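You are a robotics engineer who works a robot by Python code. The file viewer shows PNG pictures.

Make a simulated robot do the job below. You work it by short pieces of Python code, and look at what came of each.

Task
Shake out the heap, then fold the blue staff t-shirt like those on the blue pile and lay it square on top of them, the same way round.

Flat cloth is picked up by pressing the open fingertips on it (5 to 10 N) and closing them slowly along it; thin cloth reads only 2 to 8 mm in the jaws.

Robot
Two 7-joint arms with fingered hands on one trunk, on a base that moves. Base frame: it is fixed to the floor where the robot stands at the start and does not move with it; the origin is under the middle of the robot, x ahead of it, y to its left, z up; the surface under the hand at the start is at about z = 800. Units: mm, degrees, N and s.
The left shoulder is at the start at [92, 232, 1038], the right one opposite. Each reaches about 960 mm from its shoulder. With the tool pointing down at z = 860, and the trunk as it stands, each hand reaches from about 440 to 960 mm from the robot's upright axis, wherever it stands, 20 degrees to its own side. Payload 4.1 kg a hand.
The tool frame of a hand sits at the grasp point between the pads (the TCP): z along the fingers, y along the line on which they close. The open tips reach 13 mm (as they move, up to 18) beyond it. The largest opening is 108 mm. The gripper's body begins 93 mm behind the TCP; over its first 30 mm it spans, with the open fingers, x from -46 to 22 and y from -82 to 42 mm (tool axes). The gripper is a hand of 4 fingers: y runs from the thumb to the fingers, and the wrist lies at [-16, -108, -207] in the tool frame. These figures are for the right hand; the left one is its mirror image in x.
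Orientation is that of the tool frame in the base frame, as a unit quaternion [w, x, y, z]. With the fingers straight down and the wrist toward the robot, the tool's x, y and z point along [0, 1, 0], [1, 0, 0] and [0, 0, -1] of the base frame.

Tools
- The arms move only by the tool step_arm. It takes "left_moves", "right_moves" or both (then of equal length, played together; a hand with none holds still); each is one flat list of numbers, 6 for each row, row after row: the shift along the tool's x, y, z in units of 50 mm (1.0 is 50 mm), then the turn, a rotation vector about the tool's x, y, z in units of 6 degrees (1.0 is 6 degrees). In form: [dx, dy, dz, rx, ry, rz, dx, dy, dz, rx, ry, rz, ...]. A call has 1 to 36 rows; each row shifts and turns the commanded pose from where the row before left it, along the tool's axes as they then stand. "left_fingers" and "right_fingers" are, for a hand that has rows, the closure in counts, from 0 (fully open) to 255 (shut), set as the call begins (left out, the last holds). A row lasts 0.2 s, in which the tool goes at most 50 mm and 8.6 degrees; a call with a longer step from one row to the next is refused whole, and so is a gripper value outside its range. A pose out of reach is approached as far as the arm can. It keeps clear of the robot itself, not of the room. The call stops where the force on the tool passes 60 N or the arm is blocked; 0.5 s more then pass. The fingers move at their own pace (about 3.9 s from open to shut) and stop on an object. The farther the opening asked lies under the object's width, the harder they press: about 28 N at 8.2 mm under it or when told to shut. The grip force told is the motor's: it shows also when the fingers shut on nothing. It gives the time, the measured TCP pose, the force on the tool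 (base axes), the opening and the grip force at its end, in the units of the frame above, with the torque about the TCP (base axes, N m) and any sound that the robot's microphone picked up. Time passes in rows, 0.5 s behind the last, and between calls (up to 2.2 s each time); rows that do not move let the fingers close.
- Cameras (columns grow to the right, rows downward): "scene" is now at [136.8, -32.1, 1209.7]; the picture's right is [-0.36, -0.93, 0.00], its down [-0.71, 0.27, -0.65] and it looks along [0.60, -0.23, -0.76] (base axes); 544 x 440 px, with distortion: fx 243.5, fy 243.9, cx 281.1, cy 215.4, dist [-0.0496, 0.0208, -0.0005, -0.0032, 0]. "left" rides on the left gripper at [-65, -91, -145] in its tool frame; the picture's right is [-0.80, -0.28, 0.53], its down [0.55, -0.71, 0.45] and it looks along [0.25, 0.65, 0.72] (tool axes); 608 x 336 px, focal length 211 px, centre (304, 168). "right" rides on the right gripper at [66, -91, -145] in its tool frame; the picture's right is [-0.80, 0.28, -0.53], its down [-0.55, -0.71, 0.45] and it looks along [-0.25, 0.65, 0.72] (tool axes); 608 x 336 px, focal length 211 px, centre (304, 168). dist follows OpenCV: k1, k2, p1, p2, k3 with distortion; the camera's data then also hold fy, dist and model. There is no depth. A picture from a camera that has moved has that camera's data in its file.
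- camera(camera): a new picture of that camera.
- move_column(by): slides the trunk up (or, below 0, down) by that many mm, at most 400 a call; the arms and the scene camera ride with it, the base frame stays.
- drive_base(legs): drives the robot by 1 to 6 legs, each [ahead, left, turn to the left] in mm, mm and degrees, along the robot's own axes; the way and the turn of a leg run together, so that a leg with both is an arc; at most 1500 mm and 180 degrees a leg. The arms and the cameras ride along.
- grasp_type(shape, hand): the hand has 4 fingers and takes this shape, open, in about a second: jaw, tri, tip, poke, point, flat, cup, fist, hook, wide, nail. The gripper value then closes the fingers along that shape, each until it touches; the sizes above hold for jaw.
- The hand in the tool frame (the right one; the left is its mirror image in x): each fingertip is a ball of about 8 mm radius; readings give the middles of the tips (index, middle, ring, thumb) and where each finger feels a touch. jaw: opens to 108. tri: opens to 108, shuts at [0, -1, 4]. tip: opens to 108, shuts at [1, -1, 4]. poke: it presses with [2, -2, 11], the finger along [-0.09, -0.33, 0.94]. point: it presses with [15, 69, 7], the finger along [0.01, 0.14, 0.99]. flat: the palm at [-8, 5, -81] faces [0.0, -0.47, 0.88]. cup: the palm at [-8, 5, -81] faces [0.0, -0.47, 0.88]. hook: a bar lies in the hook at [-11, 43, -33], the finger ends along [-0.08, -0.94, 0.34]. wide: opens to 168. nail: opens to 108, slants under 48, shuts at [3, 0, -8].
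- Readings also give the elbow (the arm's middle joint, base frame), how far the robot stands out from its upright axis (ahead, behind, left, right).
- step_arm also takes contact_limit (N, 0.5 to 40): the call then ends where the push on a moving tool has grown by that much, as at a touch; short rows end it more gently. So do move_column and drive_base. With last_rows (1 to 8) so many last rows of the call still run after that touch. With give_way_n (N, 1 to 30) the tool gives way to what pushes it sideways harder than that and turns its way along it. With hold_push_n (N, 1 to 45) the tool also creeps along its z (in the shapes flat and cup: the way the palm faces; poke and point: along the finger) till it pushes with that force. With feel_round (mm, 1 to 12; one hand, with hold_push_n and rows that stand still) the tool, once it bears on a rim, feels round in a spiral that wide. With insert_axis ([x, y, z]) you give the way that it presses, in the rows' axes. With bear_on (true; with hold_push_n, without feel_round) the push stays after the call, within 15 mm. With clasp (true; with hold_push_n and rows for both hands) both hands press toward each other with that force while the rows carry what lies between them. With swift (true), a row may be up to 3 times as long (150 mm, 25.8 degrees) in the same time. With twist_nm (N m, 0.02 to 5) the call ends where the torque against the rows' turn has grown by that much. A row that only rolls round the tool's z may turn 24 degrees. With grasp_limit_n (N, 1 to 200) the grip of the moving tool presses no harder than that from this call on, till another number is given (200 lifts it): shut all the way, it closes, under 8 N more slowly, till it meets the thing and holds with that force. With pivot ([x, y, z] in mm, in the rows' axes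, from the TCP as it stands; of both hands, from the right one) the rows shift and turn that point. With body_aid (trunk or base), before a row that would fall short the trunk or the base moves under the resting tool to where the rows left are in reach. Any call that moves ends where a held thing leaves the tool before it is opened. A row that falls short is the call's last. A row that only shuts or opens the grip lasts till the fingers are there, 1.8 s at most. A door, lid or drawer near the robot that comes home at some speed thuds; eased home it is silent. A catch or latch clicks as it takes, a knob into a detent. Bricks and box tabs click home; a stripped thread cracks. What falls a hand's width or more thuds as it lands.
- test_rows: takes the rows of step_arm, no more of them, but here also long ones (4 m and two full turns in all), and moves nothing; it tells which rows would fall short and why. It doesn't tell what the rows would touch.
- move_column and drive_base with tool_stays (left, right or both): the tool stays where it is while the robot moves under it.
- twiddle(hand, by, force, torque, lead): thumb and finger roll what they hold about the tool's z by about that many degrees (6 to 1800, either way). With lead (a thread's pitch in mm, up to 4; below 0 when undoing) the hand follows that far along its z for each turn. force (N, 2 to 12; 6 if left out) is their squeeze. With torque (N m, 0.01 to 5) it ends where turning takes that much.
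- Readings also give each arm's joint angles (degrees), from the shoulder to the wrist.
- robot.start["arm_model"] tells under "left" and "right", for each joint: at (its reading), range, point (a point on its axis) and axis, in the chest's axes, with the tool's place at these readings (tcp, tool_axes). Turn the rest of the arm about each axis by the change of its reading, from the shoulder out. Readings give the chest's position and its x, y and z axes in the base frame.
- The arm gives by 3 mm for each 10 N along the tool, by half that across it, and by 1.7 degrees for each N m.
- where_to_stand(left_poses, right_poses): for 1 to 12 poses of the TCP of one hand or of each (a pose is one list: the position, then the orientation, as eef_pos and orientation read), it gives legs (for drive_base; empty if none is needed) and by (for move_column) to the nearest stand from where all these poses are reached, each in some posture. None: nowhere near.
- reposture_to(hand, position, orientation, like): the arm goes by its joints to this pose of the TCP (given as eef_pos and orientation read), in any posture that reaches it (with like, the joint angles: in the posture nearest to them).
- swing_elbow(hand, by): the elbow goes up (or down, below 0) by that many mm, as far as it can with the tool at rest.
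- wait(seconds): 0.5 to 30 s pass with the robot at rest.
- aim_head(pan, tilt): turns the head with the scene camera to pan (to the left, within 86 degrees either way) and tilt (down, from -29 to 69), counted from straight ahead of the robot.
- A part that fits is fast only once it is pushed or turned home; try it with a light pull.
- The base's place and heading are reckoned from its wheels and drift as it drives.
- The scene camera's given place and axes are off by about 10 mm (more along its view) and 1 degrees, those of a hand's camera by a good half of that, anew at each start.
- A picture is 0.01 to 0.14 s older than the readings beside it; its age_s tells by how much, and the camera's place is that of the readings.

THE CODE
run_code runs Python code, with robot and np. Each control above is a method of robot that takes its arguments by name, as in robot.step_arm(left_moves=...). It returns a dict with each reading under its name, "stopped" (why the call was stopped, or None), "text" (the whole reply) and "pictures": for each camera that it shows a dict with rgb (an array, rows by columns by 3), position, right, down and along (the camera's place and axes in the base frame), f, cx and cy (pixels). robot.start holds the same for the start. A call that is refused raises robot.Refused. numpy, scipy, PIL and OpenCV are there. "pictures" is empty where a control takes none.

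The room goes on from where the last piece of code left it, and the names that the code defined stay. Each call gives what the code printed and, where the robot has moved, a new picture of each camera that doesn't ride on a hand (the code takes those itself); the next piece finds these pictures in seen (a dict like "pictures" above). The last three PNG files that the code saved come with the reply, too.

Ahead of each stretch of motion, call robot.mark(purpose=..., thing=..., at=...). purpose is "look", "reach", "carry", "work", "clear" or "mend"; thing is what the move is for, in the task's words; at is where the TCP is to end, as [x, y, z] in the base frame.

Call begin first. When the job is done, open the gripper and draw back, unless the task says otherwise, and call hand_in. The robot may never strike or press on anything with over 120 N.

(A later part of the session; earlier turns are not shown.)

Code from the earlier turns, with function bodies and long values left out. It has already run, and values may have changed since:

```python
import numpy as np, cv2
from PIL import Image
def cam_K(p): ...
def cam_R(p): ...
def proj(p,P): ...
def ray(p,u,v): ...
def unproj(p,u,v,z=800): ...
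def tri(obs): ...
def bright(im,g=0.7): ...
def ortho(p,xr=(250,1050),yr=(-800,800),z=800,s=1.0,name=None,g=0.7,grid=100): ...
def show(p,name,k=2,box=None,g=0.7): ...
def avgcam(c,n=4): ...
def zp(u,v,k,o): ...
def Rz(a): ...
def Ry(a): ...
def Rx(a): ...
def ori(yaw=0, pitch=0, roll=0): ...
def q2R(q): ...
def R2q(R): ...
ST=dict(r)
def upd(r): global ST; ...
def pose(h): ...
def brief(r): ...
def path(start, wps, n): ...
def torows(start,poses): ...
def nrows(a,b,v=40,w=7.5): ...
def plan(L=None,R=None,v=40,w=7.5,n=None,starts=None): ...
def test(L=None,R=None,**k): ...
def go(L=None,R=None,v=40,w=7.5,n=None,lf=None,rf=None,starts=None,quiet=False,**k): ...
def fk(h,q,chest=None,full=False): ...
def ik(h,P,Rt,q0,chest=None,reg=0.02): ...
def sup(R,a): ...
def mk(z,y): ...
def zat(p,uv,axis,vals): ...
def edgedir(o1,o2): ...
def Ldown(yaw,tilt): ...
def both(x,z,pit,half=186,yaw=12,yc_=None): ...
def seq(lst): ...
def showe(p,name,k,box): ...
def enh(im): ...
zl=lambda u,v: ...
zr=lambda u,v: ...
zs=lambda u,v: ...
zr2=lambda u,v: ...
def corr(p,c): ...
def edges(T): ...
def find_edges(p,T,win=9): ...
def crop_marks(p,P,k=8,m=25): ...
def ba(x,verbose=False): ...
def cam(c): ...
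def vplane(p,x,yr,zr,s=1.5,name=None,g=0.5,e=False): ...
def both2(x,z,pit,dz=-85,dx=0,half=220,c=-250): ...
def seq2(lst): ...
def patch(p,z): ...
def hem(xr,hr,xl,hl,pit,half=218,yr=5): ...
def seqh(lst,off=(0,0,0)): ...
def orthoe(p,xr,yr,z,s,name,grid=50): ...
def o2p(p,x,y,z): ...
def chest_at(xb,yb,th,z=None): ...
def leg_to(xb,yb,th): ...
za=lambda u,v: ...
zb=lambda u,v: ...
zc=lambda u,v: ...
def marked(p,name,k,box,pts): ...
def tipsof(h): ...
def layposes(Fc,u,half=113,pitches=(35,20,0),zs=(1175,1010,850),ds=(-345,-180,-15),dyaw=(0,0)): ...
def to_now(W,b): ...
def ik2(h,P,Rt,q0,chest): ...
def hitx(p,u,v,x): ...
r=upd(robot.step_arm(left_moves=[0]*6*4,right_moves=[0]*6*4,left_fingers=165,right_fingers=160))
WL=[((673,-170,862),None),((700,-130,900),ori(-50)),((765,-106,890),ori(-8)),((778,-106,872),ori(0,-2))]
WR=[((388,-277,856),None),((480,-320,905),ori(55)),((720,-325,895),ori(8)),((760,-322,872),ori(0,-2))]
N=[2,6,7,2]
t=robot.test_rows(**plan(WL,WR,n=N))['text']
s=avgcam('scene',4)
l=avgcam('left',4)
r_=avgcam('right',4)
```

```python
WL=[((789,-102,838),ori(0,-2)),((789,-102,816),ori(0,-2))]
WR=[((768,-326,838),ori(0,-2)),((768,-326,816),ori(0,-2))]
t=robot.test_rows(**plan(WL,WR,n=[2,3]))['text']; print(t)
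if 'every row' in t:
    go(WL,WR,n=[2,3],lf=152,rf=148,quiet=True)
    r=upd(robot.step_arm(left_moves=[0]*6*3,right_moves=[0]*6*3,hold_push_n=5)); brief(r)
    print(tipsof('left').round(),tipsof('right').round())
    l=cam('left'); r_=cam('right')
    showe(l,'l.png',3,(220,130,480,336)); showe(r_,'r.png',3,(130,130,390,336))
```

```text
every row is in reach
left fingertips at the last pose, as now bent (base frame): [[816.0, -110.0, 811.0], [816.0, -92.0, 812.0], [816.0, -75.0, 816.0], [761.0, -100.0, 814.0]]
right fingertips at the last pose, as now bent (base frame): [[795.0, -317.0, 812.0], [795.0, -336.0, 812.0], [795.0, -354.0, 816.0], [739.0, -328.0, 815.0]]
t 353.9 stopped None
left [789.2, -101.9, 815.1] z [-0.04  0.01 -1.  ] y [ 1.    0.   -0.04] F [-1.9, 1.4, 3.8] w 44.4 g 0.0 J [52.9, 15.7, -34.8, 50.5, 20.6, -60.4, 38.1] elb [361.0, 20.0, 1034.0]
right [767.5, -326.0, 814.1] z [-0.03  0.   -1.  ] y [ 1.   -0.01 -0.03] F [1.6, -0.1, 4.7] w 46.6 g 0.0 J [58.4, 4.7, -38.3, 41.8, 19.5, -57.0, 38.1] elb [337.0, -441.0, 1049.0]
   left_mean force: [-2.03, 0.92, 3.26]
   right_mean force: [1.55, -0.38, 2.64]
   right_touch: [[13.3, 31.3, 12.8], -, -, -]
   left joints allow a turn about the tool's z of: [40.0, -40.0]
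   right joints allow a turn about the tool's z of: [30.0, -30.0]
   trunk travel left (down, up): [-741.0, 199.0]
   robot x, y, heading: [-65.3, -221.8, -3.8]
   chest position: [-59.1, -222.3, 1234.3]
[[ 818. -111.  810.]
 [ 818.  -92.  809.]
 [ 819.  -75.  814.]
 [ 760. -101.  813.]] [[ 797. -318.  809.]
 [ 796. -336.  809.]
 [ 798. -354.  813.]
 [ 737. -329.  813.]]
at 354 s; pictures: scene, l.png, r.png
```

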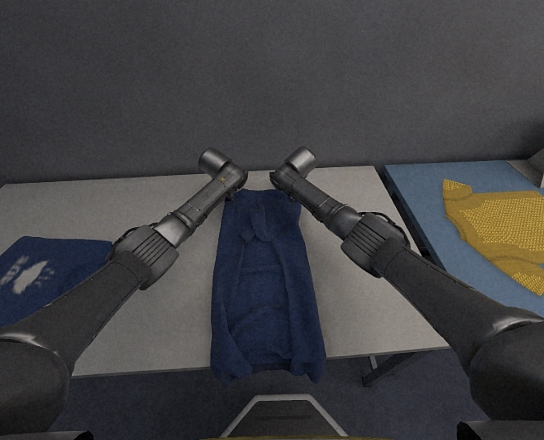

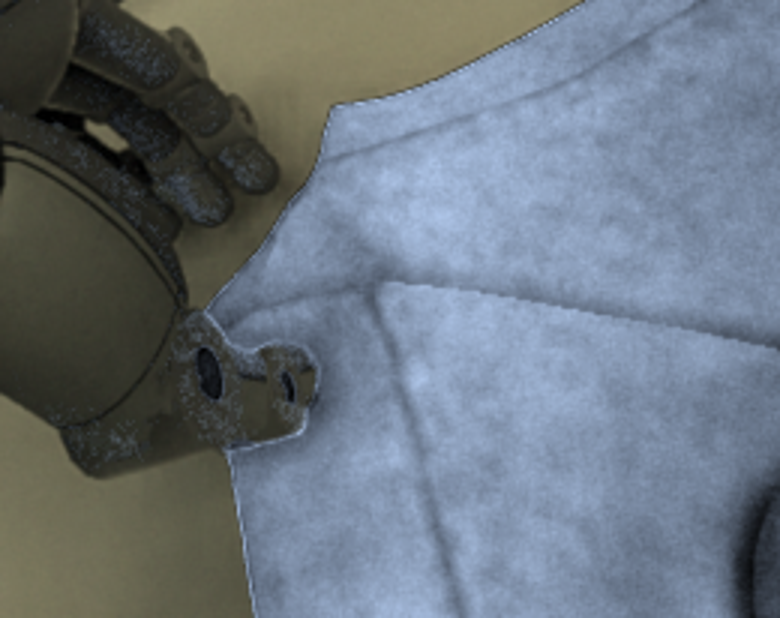

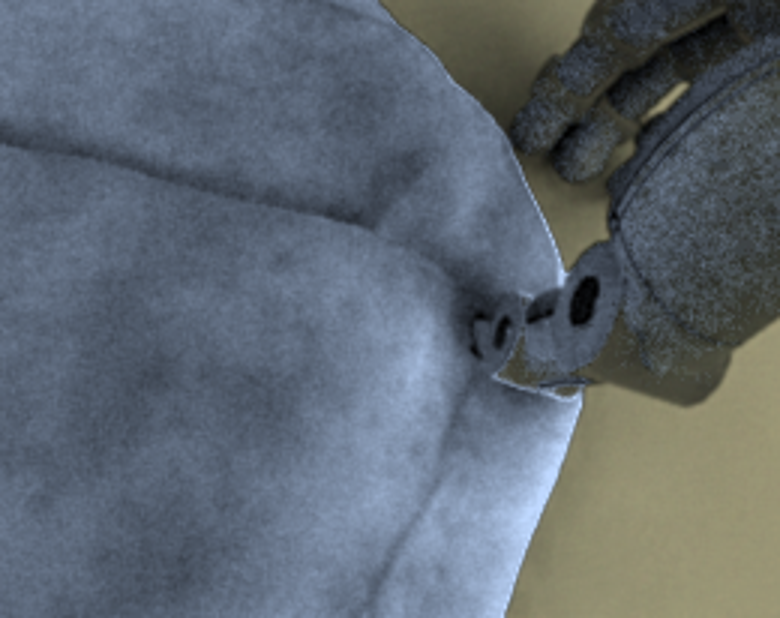

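```python
r=upd(robot.step_arm(left_moves=[0]*6*5,right_moves=[0]*6*5,left_fingers=255,right_fingers=255,hold_push_n=5)); brief(r)
print(ST['left_fingertips'],ST['right_fingertips'])
robot.mark(purpose='work',thing='fold the blue staff t-shirt in half, collar to hem',at=[270,-322,835])
if min(r['left_finger_force'],r['right_finger_force'])>15:
    go([((788,-102,832),ori(0,0)),((788,-102,885),ori(0,5))],[((767,-326,832),ori(0,0)),((767,-326,885),ori(0,5))],n=[2,3])
    print(ST['left_fingertips'],ST['right_fingertips'])
l=cam('left'); r_=cam('right')
showe(l,'l.png',2,(0,0,608,336)); showe(r_,'r.png',2,(0,0,608,336))
```

```text
t 358.4 stopped None
left [789.1, -101.7, 816.6] z [-0.04  0.   -1.  ] y [ 1.    0.   -0.04] F [-3.1, 1.3, 5.6] w 0.0 g 27.9 J [52.9, 15.8, -34.7, 50.6, 20.6, -60.5, 38.1] elb [361.0, 21.0, 1034.0]
right [767.1, -325.4, 815.1] z [-0.03  0.   -1.  ] y [ 1.   -0.01 -0.03] F [1.0, 0.7, 3.8] w 0.0 g 28.0 J [58.4, 4.7, -38.2, 41.9, 19.5, -57.1, 38.1] elb [337.0, -441.0, 1049.0]
   left_mean force: [-2.88, 1.17, 5.3]
   right_mean force: [0.45, 0.81, 5.13]
   left joints allow a turn about the tool's z of: [40.0, -40.0]
   right joints allow a turn about the tool's z of: [30.0, -30.0]
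   trunk travel left (down, up): [-741.0, 199.0]
   robot x, y, heading: [-65.3, -221.8, -3.8]
   chest position: [-59.7, -222.3, 1234.2]
[[-9.5, 4.2, 5.1], [11.3, 1.3, 4.9], [26.4, -0.6, -0.5], [0.3, -11.8, 3.1]] [[10.4, 2.7, 4.9], [-13.5, -1.6, 3.1], [-27.5, -1.2, 0.7], [1.5, -8.6, 3.0]]
t 360.6 stopped None
left [787.1, -102.3, 883.5] z [ 0.09  0.   -1.  ] y [1.   0.   0.09] F [-0.1, 1.5, 0.0] w 0.0 g 28.3 J [49.6, 19.2, -32.4, 66.7, 14.5, -66.7, 41.7] elb [351.0, 50.0, 1023.0]
right [767.0, -326.9, 882.3] z [ 0.08 -0.   -1.  ] y [ 1.   -0.    0.08] F [0.1, 1.6, 1.5] w 0.0 g 28.0 J [54.6, 8.9, -36.2, 59.8, 13.0, -64.6, 41.0] elb [327.0, -475.0, 1033.0]
   left joints allow a turn about the tool's z of: [70.0, -40.0]
   right joints allow a turn about the tool's z of: [50.0, -60.0]
   trunk travel left (down, up): [-741.0, 199.0]
   robot x, y, heading: [-65.3, -221.8, -3.8]
   chest position: [-58.2, -222.3, 1234.2]
[[-8.7, 3.7, 5.3], [11.3, 1.3, 4.9], [26.4, -0.6, -0.5], [0.3, -11.8, 3.1]] [[10.4, 2.7, 4.9], [-13.1, -2.8, 2.3], [-27.5, -1.2, 0.7], [1.5, -8.6, 3.0]]
at 361 s; pictures: scene, l.png, r.png
```

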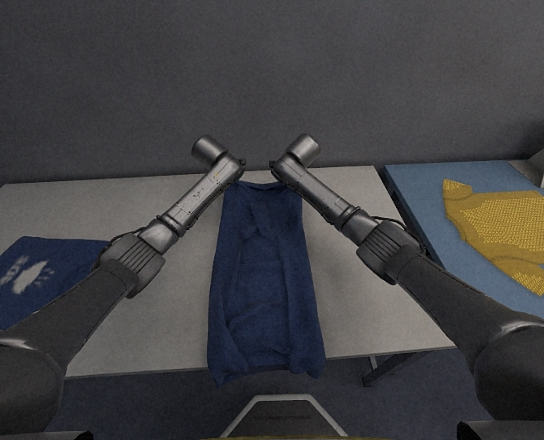

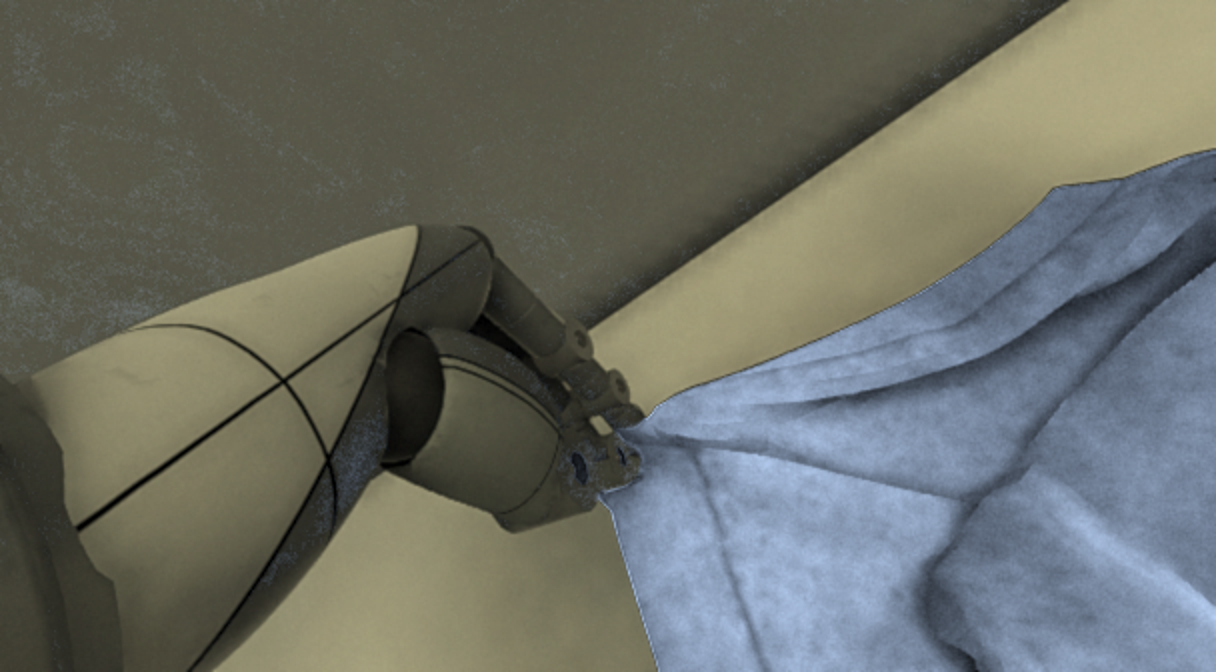

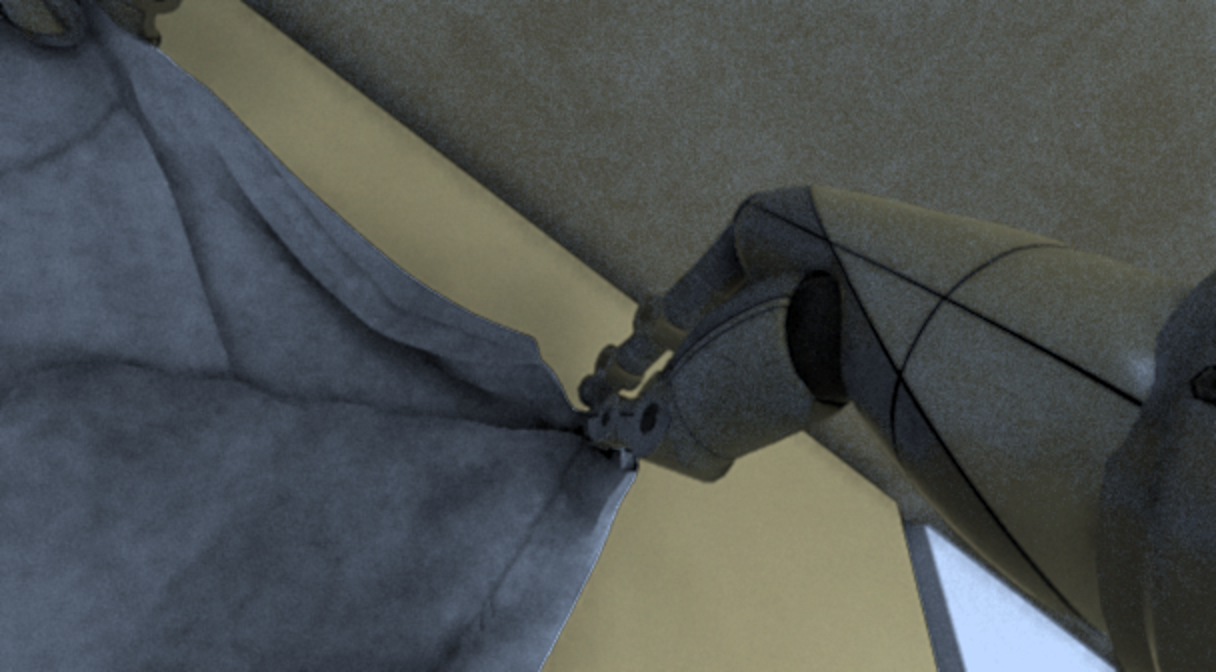

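```python
WL=[((805,-99,975),ori(0,12))]; WR=[((790,-331,975),ori(0,12))]
t=robot.test_rows(**plan(WL,WR,n=[6]))['text']; print(t)
if 'every row' in t: go(WL,WR,n=[6])
s=avgcam('scene',4); l=cam('left'); r_=cam('right')
orthoe(s,(130,1000),(-480,40),806,1.2,'s.png',50); showe(l,'l.png',2,(0,0,608,336)); showe(r_,'r.png',2,(0,0,608,336))
```

```text
every row is in reach
left fingertips at the last pose, as now bent (base frame): [[810.0, -107.0, 971.0], [807.0, -87.0, 970.0], [805.0, -72.0, 975.0], [794.0, -99.0, 970.0]]
right fingertips at the last pose, as now bent (base frame): [[794.0, -321.0, 971.0], [788.0, -344.0, 972.0], [789.0, -359.0, 975.0], [782.0, -330.0, 970.0]]
t 365.0 stopped None
left [804.9, -98.8, 975.1] z [ 0.2  -0.01 -0.98] y [ 0.98 -0.    0.2 ] F [-1.1, -0.3, -2.7] w 0.0 g 28.5 J [52.8, 22.4, -30.6, 73.6, 14.2, -69.7, 42.1] elb [365.0, 65.0, 1048.0]
right [789.7, -330.7, 974.6] z [ 0.21  0.   -0.98] y [ 0.98 -0.    0.21] F [-0.3, 0.4, -0.1] w 0.0 g 28.2 J [58.1, 11.0, -33.4, 65.8, 11.4, -67.4, 40.9] elb [342.0, -485.0, 1057.0]
   left joints allow a turn about the tool's z of: [80.0, -50.0]
   right joints allow a turn about the tool's z of: [50.0, -70.0]
   trunk travel left (down, up): [-741.0, 199.0]
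   robot x, y, heading: [-65.3, -221.8, -3.8]
   chest position: [-57.9, -222.3, 1234.1]
at 366 s; pictures: scene, s.png, l.png, r.png
```

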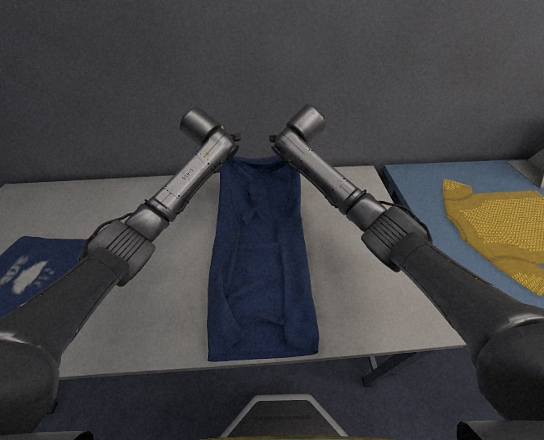

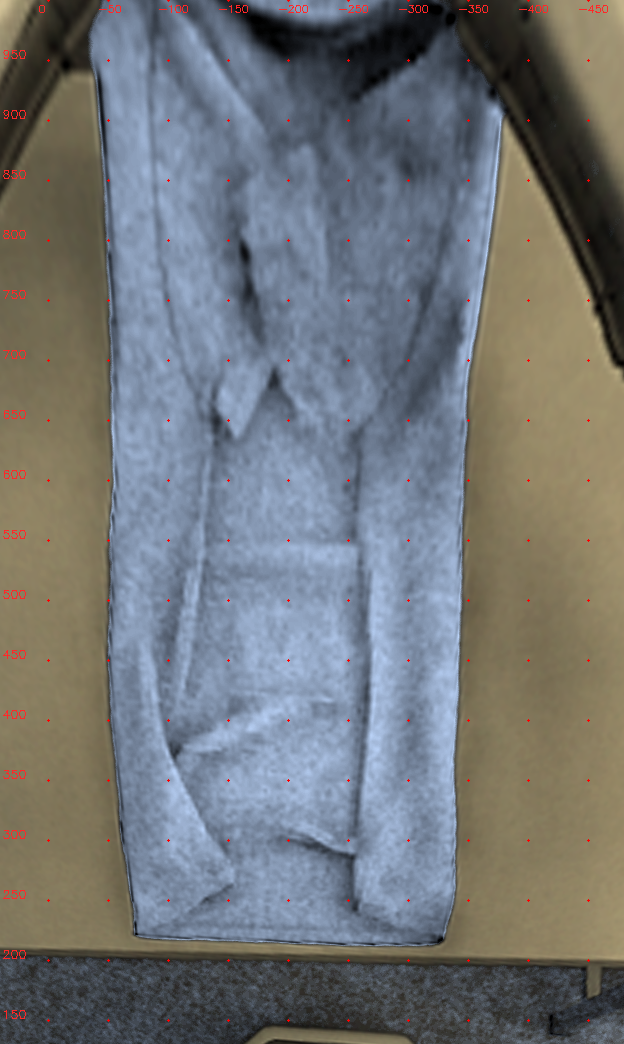

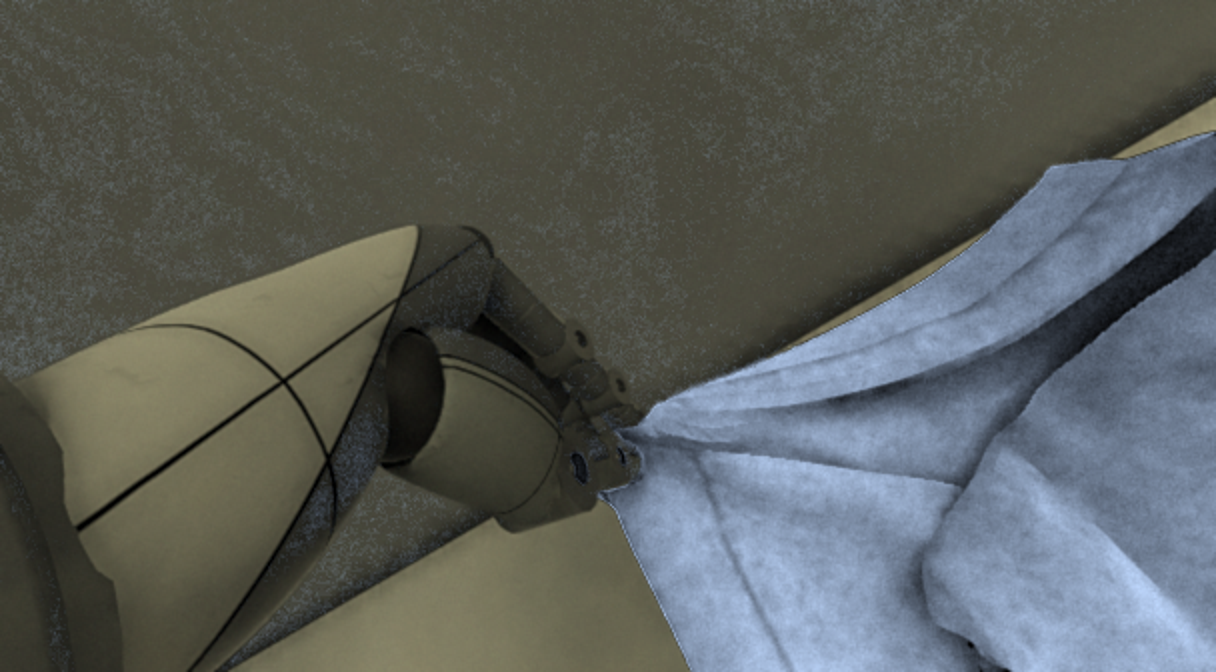

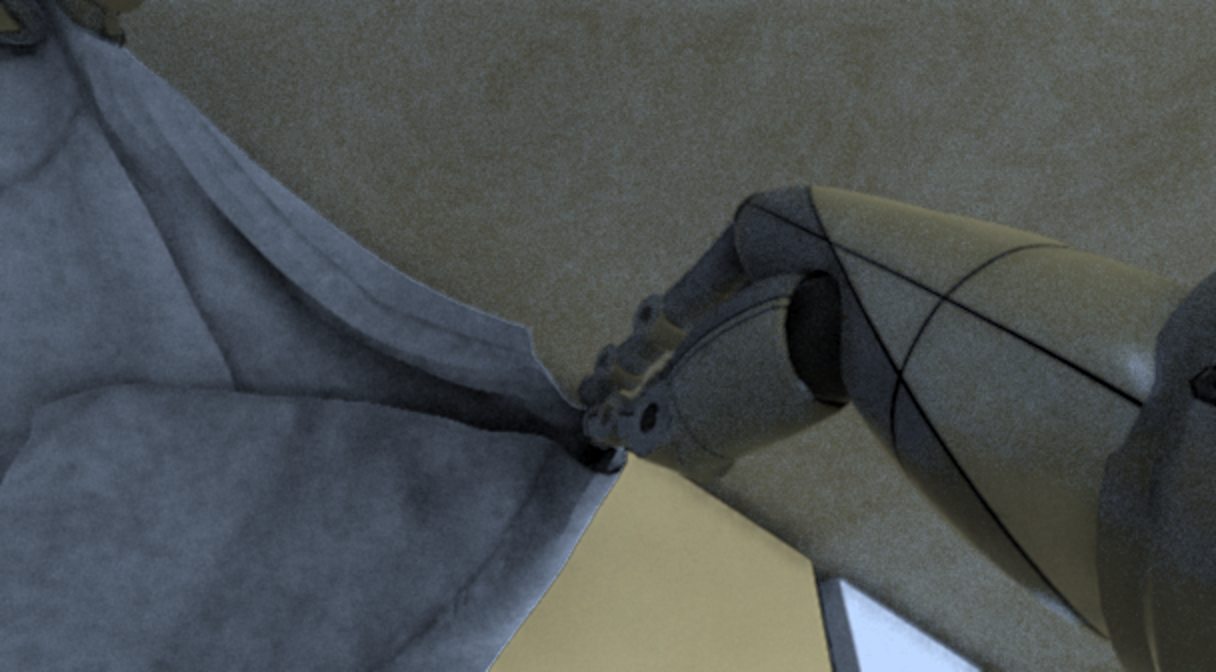

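```python
WL=[((745,-93,1040),ori(0,10)),((672,-86,1080),ori(0,5))]; WR=[((742,-325,1022),ori(0,10)),((672,-318,1058),ori(0,5))]
t=robot.test_rows(**plan(WL,WR,n=[3,3]))['text']; print(t)
if 'every row' in t:
    go(WL,WR,n=[3,3],quiet=True)
    x0,y0,t0=ST['robot x, y, heading']
    r=upd(robot.drive_base(legs=[leg_to(x0-135,y0+2,t0)])); brief(r)
s=avgcam('scene',3); l=cam('left'); r_=cam('right')
showe(s,'s.png',4,(160,90,380,330)); showe(l,'l.png',2,(0,0,608,336)); showe(r_,'r.png',2,(0,0,608,336))
```

```text
every row is in reach
left fingertips at the last pose, as now bent (base frame): [[676.0, -94.0, 1075.0], [673.0, -74.0, 1075.0], [672.0, -59.0, 1080.0], [660.0, -87.0, 1075.0]]
right fingertips at the last pose, as now bent (base frame): [[676.0, -308.0, 1053.0], [670.0, -331.0, 1056.0], [671.0, -346.0, 1058.0], [664.0, -317.0, 1054.0]]
t 371.9 stopped None
left [536.8, -82.0, 1078.9] z [ 0.09  0.   -1.  ] y [1.   0.   0.09] F [0.6, 4.3, -0.8] w 0.0 g 28.1 J [50.4, 26.5, -23.3, 105.2, 21.0, -103.5, 43.1] elb [221.0, 102.0, 1047.0]
right [536.7, -314.5, 1057.5] z [ 0.09 -0.01 -1.  ] y [1.   0.   0.09] F [-0.2, 0.2, 0.1] w 0.0 g 27.9 J [55.6, 13.1, -30.0, 94.5, 15.2, -98.3, 42.2] elb [199.0, -500.0, 1047.0]
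   trunk travel left (down, up): [-741.0, 199.0]
   robot x, y, heading: [-201.7, -221.6, -3.9]
   chest position: [-193.8, -219.2, 1234.3]
at 372 s; pictures: scene, s.png, l.png, r.png
```

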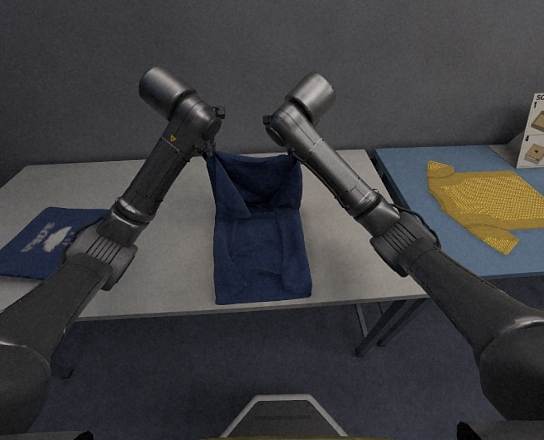

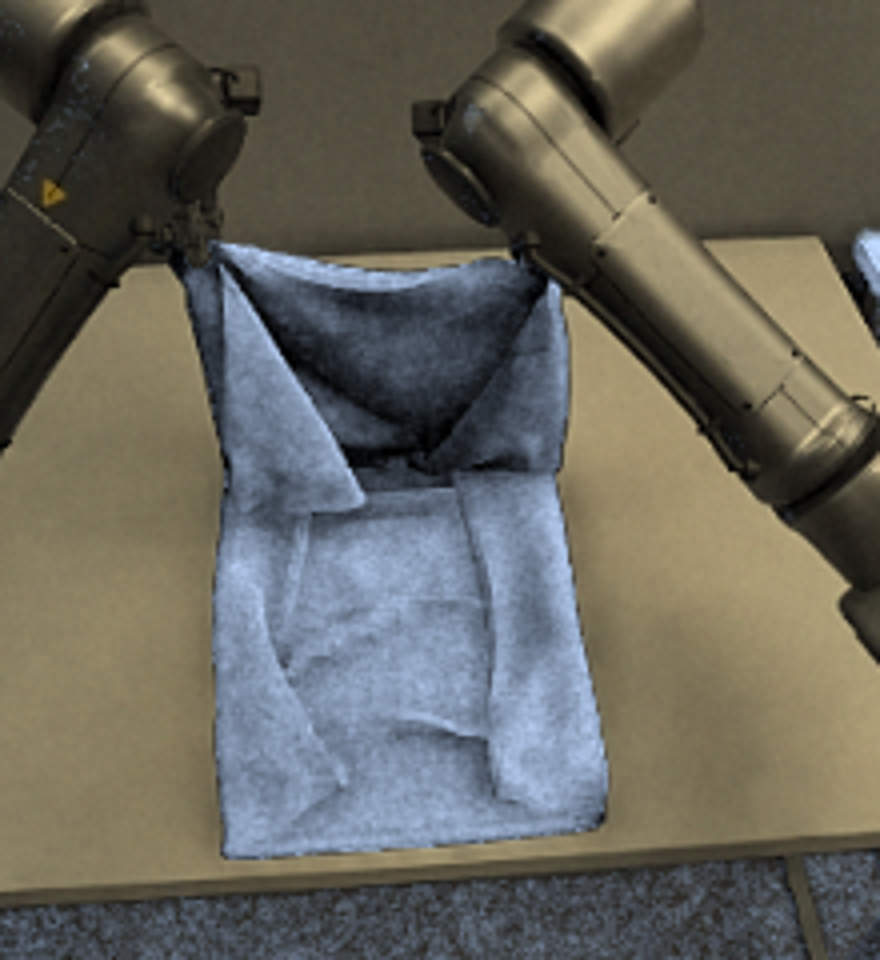

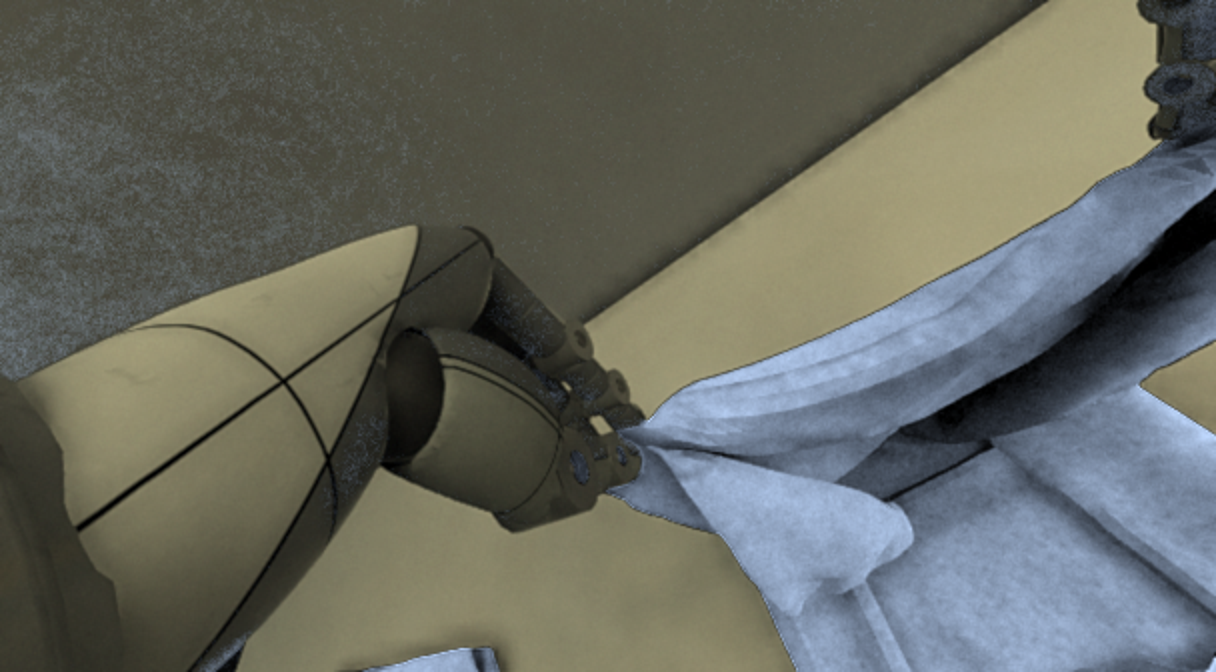

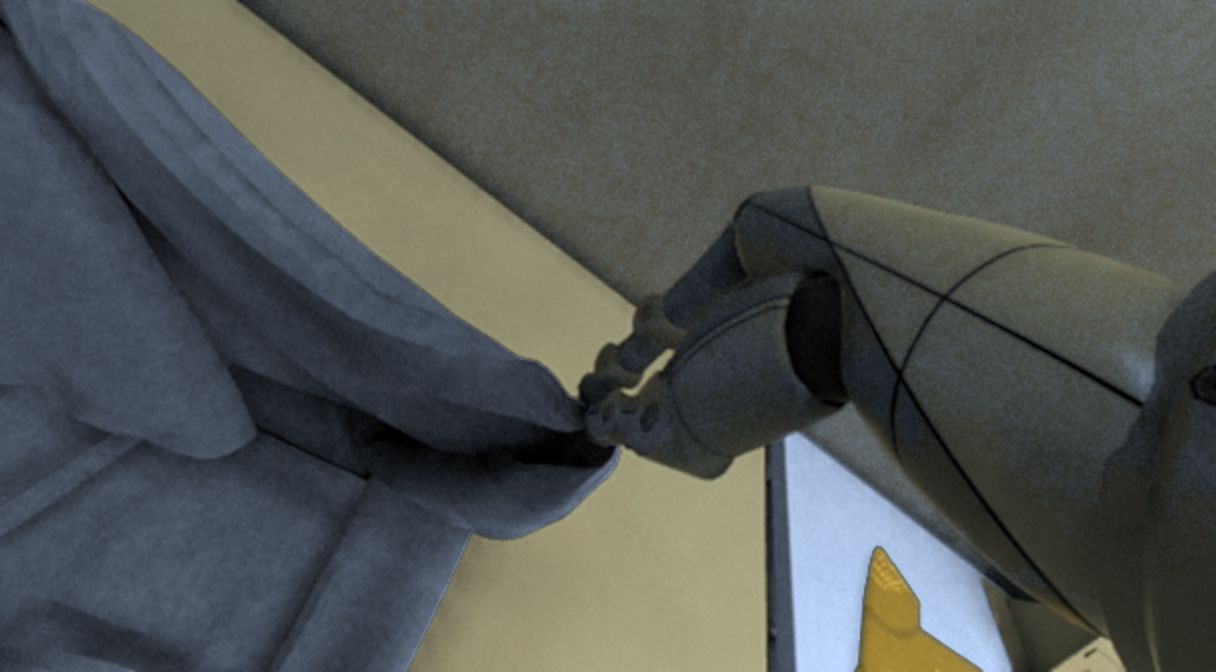

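```python
orthoe(s,(150,650),(-420,20),806,1.5,'o0.png',50)
WL=[((505,-83,1075),ori(0,3)),((400,-83,975),ori(0,3)),((310,-84,885),ori(0,5))]
WR=[((512,-315,1053),ori(0,3)),((417,-315,960),ori(0,3)),((332,-316,880),ori(0,5))]
t=robot.test_rows(**plan(WL+[((242,-84,830),ori(0,10))],WR+[((265,-316,830),ori(0,10))],n=[2,4,4,3]))['text']; print(t)
if 'every row' in t: go(WL,WR,n=[2,4,4])
s=avgcam('scene',4); l=cam('left'); r_=cam('right')
orthoe(s,(150,650),(-420,20),812,1.8,'s.png',50); showe(l,'l.png',2,(0,0,608,336)); showe(r_,'r.png',2,(0,0,608,336))
```

```text
every row is in reach
left fingertips at the last pose, as now bent (base frame): [[247.0, -92.0, 825.0], [244.0, -72.0, 825.0], [242.0, -57.0, 830.0], [232.0, -85.0, 825.0]]
right fingertips at the last pose, as now bent (base frame): [[270.0, -305.0, 825.0], [263.0, -328.0, 827.0], [265.0, -343.0, 829.0], [258.0, -314.0, 825.0]]
t 378.0 stopped None
left [309.4, -83.9, 885.5] z [ 0.08 -0.   -1.  ] y [ 1.   -0.    0.08] F [0.3, 0.9, -0.7] w 0.0 g 28.2 J [12.9, 27.0, -40.1, 134.9, -4.0, -99.2, 52.5] elb [10.0, 157.0, 900.0]
right [332.5, -315.2, 880.5] z [ 0.09  0.   -1.  ] y [1.   0.   0.09] F [2.2, 0.3, 0.2] w 0.0 g 28.0 J [21.8, 15.8, -46.4, 122.7, -5.6, -97.3, 50.0] elb [18.0, -546.0, 896.0]
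   left joints allow a turn about the tool's z of: [320.0, -40.0]
   right joints allow a turn about the tool's z of: [40.0, -280.0]
   trunk travel left (down, up): [-741.0, 199.0]
   robot x, y, heading: [-201.5, -221.6, -3.9]
   chest position: [-196.6, -219.2, 1234.7]
at 379 s; pictures: scene, s.png, l.png, r.png
```

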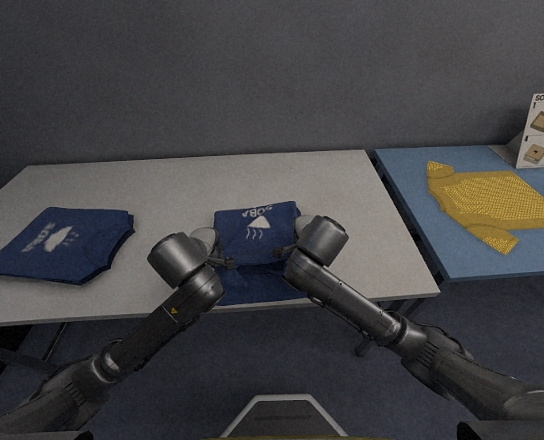

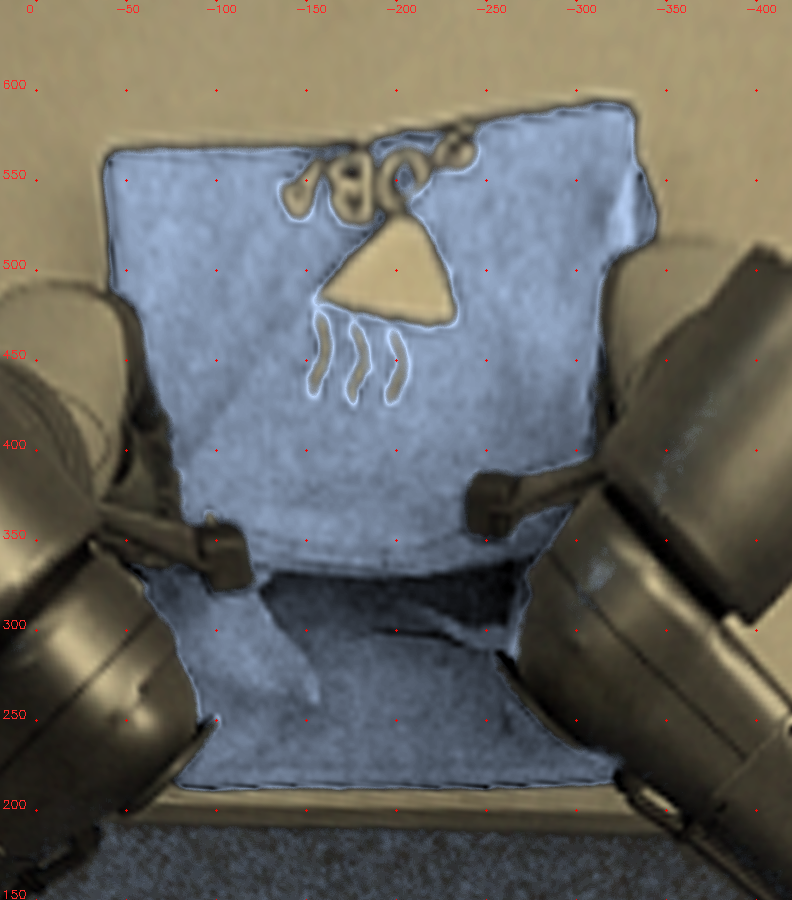

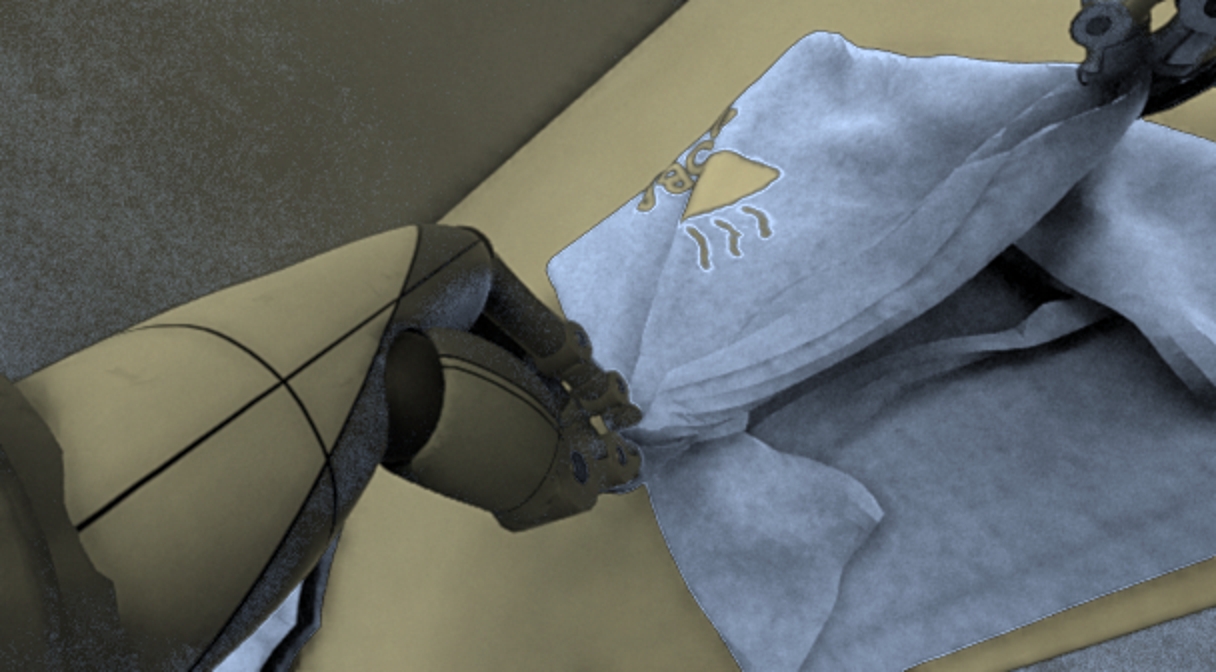

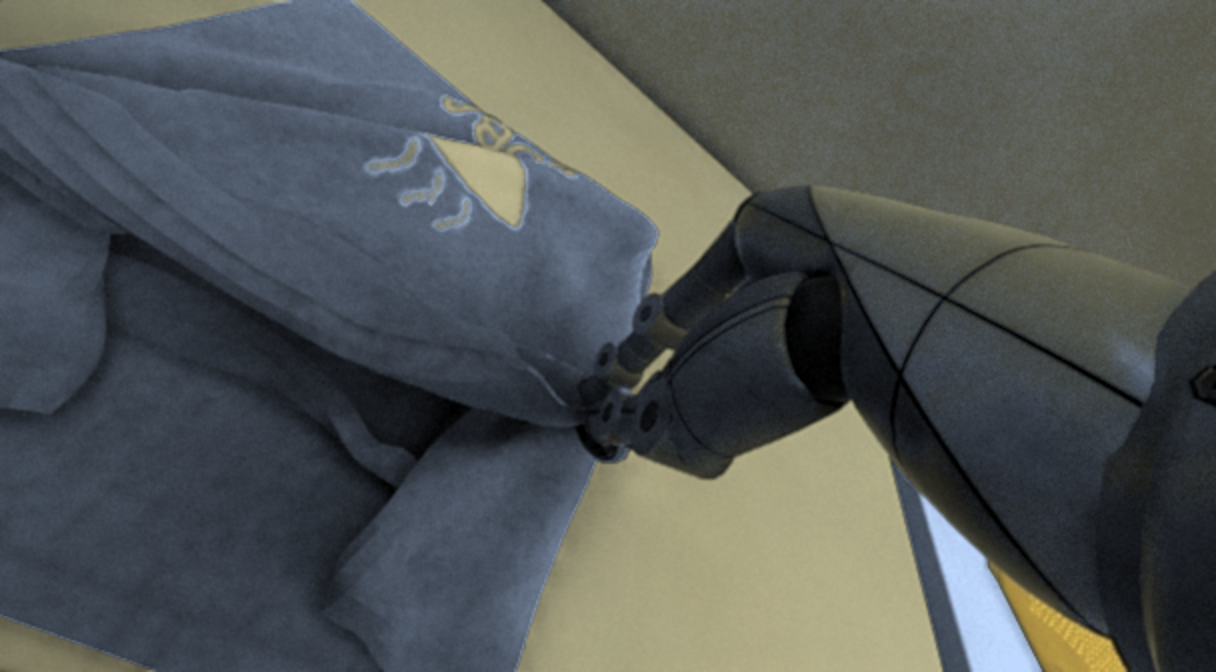

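```python
WL=[((270,-84,868),ori(0,12)),((246,-84,852),ori(0,20))]
WR=[((283,-318,866),ori(0,12)),((255,-320,852),ori(0,20))]
t=robot.test_rows(**plan(WL,WR,n=[3,3]))['text']; print(t)
if 'every row' in t: go(WL,WR,n=[3,3])
s=avgcam('scene',4); l=cam('left'); r_=cam('right')
orthoe(s,(150,650),(-420,20),820,1.8,'s.png',50); showe(l,'l.png',2,(0,0,608,336)); showe(r_,'r.png',2,(0,0,608,336))
```

```text
every row is in reach
left fingertips at the last pose, as now bent (base frame): [[251.0, -93.0, 847.0], [250.0, -75.0, 847.0], [246.0, -57.0, 851.0], [237.0, -85.0, 844.0]]
right fingertips at the last pose, as now bent (base frame): [[260.0, -310.0, 848.0], [253.0, -333.0, 848.0], [254.0, -348.0, 850.0], [249.0, -319.0, 846.0]]
t 382.1 stopped None
left [246.6, -84.2, 851.4] z [ 0.35  0.   -0.94] y [0.94 0.01 0.35] F [0.9, 3.8, -1.1] w 0.0 g 28.0 J [-3.5, 30.5, -51.9, 134.8, -34.4, -79.6, 61.4] elb [-107.0, 188.0, 892.0]
right [254.7, -320.6, 851.6] z [ 0.34 -0.   -0.94] y [ 0.94 -0.    0.34] F [-2.0, 0.2, 2.3] w 0.0 g 27.7 J [6.2, 22.4, -59.0, 128.3, -32.3, -81.9, 58.5] elb [-95.0, -587.0, 874.0]
   left joints allow a turn about the tool's z of: [330.0, -50.0]
   right joints allow a turn about the tool's z of: [50.0, -340.0]
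   trunk travel left (down, up): [-741.0, 199.0]
   robot x, y, heading: [-201.5, -221.6, -3.9]
   chest position: [-198.1, -219.3, 1234.2]
at 382 s; pictures: scene, s.png, l.png, r.png
```

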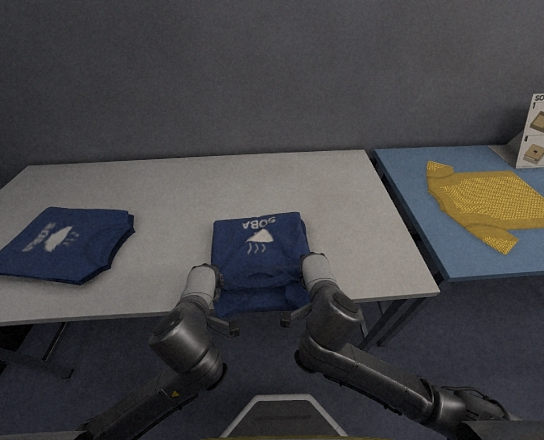

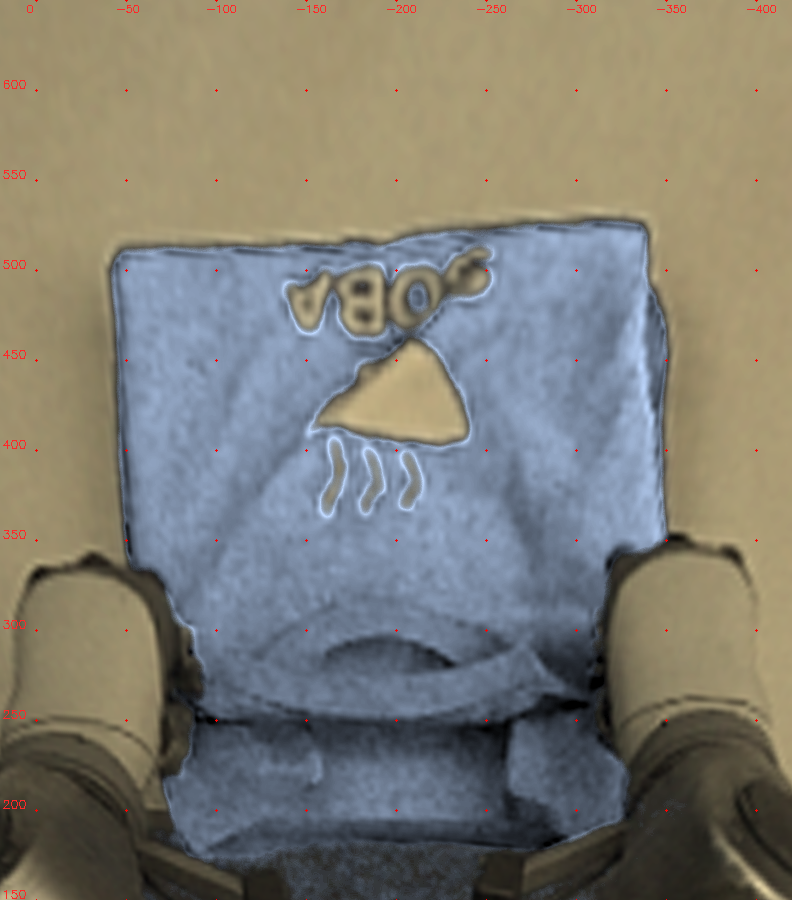

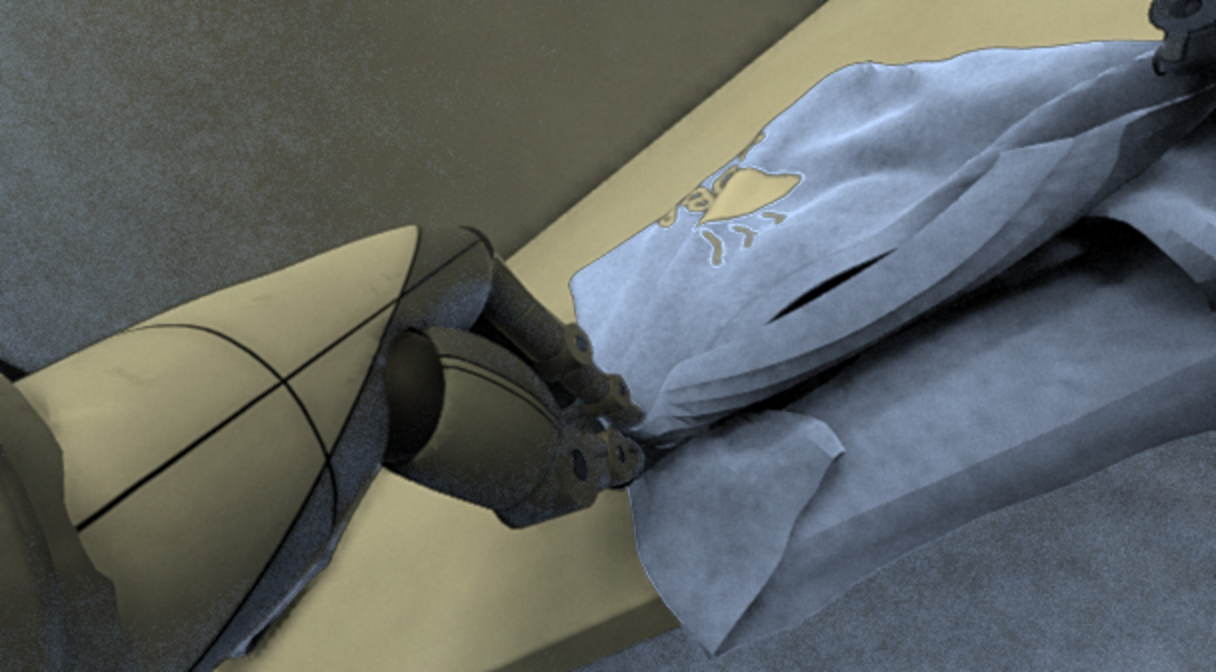

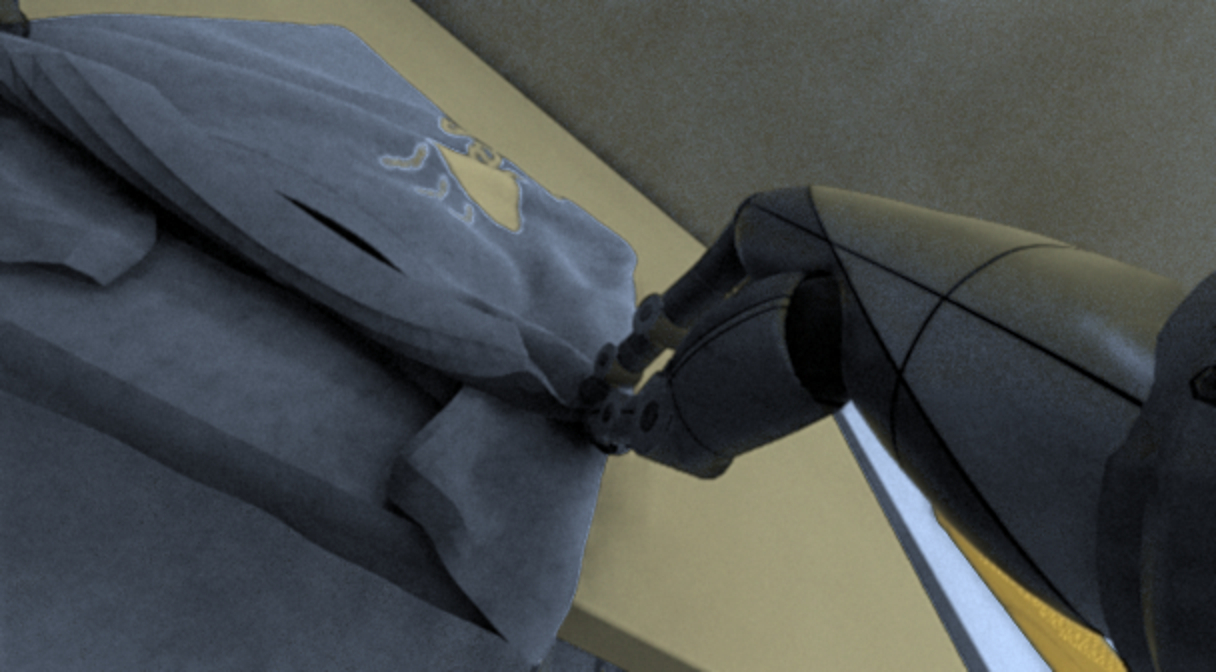

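```python
robot.mark(purpose='mend',thing='re-lay the collar half of the blue staff t-shirt',at=[245,-320,835])
WL=[((390,-83,985),ori(0,15)),((520,-82,1100),ori(0,15)),((668,-82,1100),ori(0,20))]
WR=[((392,-320,995),ori(0,15)),((520,-320,1119),ori(0,15)),((668,-320,1119),ori(0,20))]
t=robot.test_rows(**plan(WL,WR,n=[6,5,6]))['text']; print(t)
if 'every row' in t: go(WL,WR,n=[6,5,6])
s=avgcam('scene',4); l=cam('left'); r_=cam('right')
orthoe(s,(150,700),(-420,20),806,1.6,'o.png',50); showe(s,'s.png',4,(160,90,380,330)); showe(l,'l.png',2,(0,0,608,336))
```

```text
every row is in reach
left fingertips at the last pose, as now bent (base frame): [[672.0, -93.0, 1097.0], [671.0, -75.0, 1096.0], [667.0, -57.0, 1101.0], [658.0, -85.0, 1094.0]]
right fingertips at the last pose, as now bent (base frame): [[672.0, -310.0, 1116.0], [665.0, -333.0, 1117.0], [666.0, -348.0, 1119.0], [661.0, -319.0, 1114.0]]
t 386.0 stopped None
left [667.4, -84.1, 1100.9] z [ 0.34 -0.   -0.94] y [ 0.94 -0.01  0.34] F [-0.9, -0.2, -1.0] w 0.0 g 27.7 J [56.9, 25.5, -25.9, 83.4, 13.3, -76.8, 40.0] elb [244.0, 81.0, 1080.0]
right [666.9, -319.7, 1119.5] z [ 0.34  0.   -0.94] y [0.94 0.   0.34] F [0.8, -1.3, -1.7] w 0.0 g 27.7 J [66.2, 12.8, -29.6, 71.5, 11.2, -73.8, 39.9] elb [232.0, -481.0, 1111.0]
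   left joints allow a turn about the tool's z of: [100.0, -50.0]
   right joints allow a turn about the tool's z of: [50.0, -80.0]
   trunk travel left (down, up): [-741.0, 199.0]
   robot x, y, heading: [-201.5, -221.6, -3.9]
   chest position: [-192.8, -219.2, 1234.3]
at 387 s; pictures: scene, o.png, s.png, l.png
```

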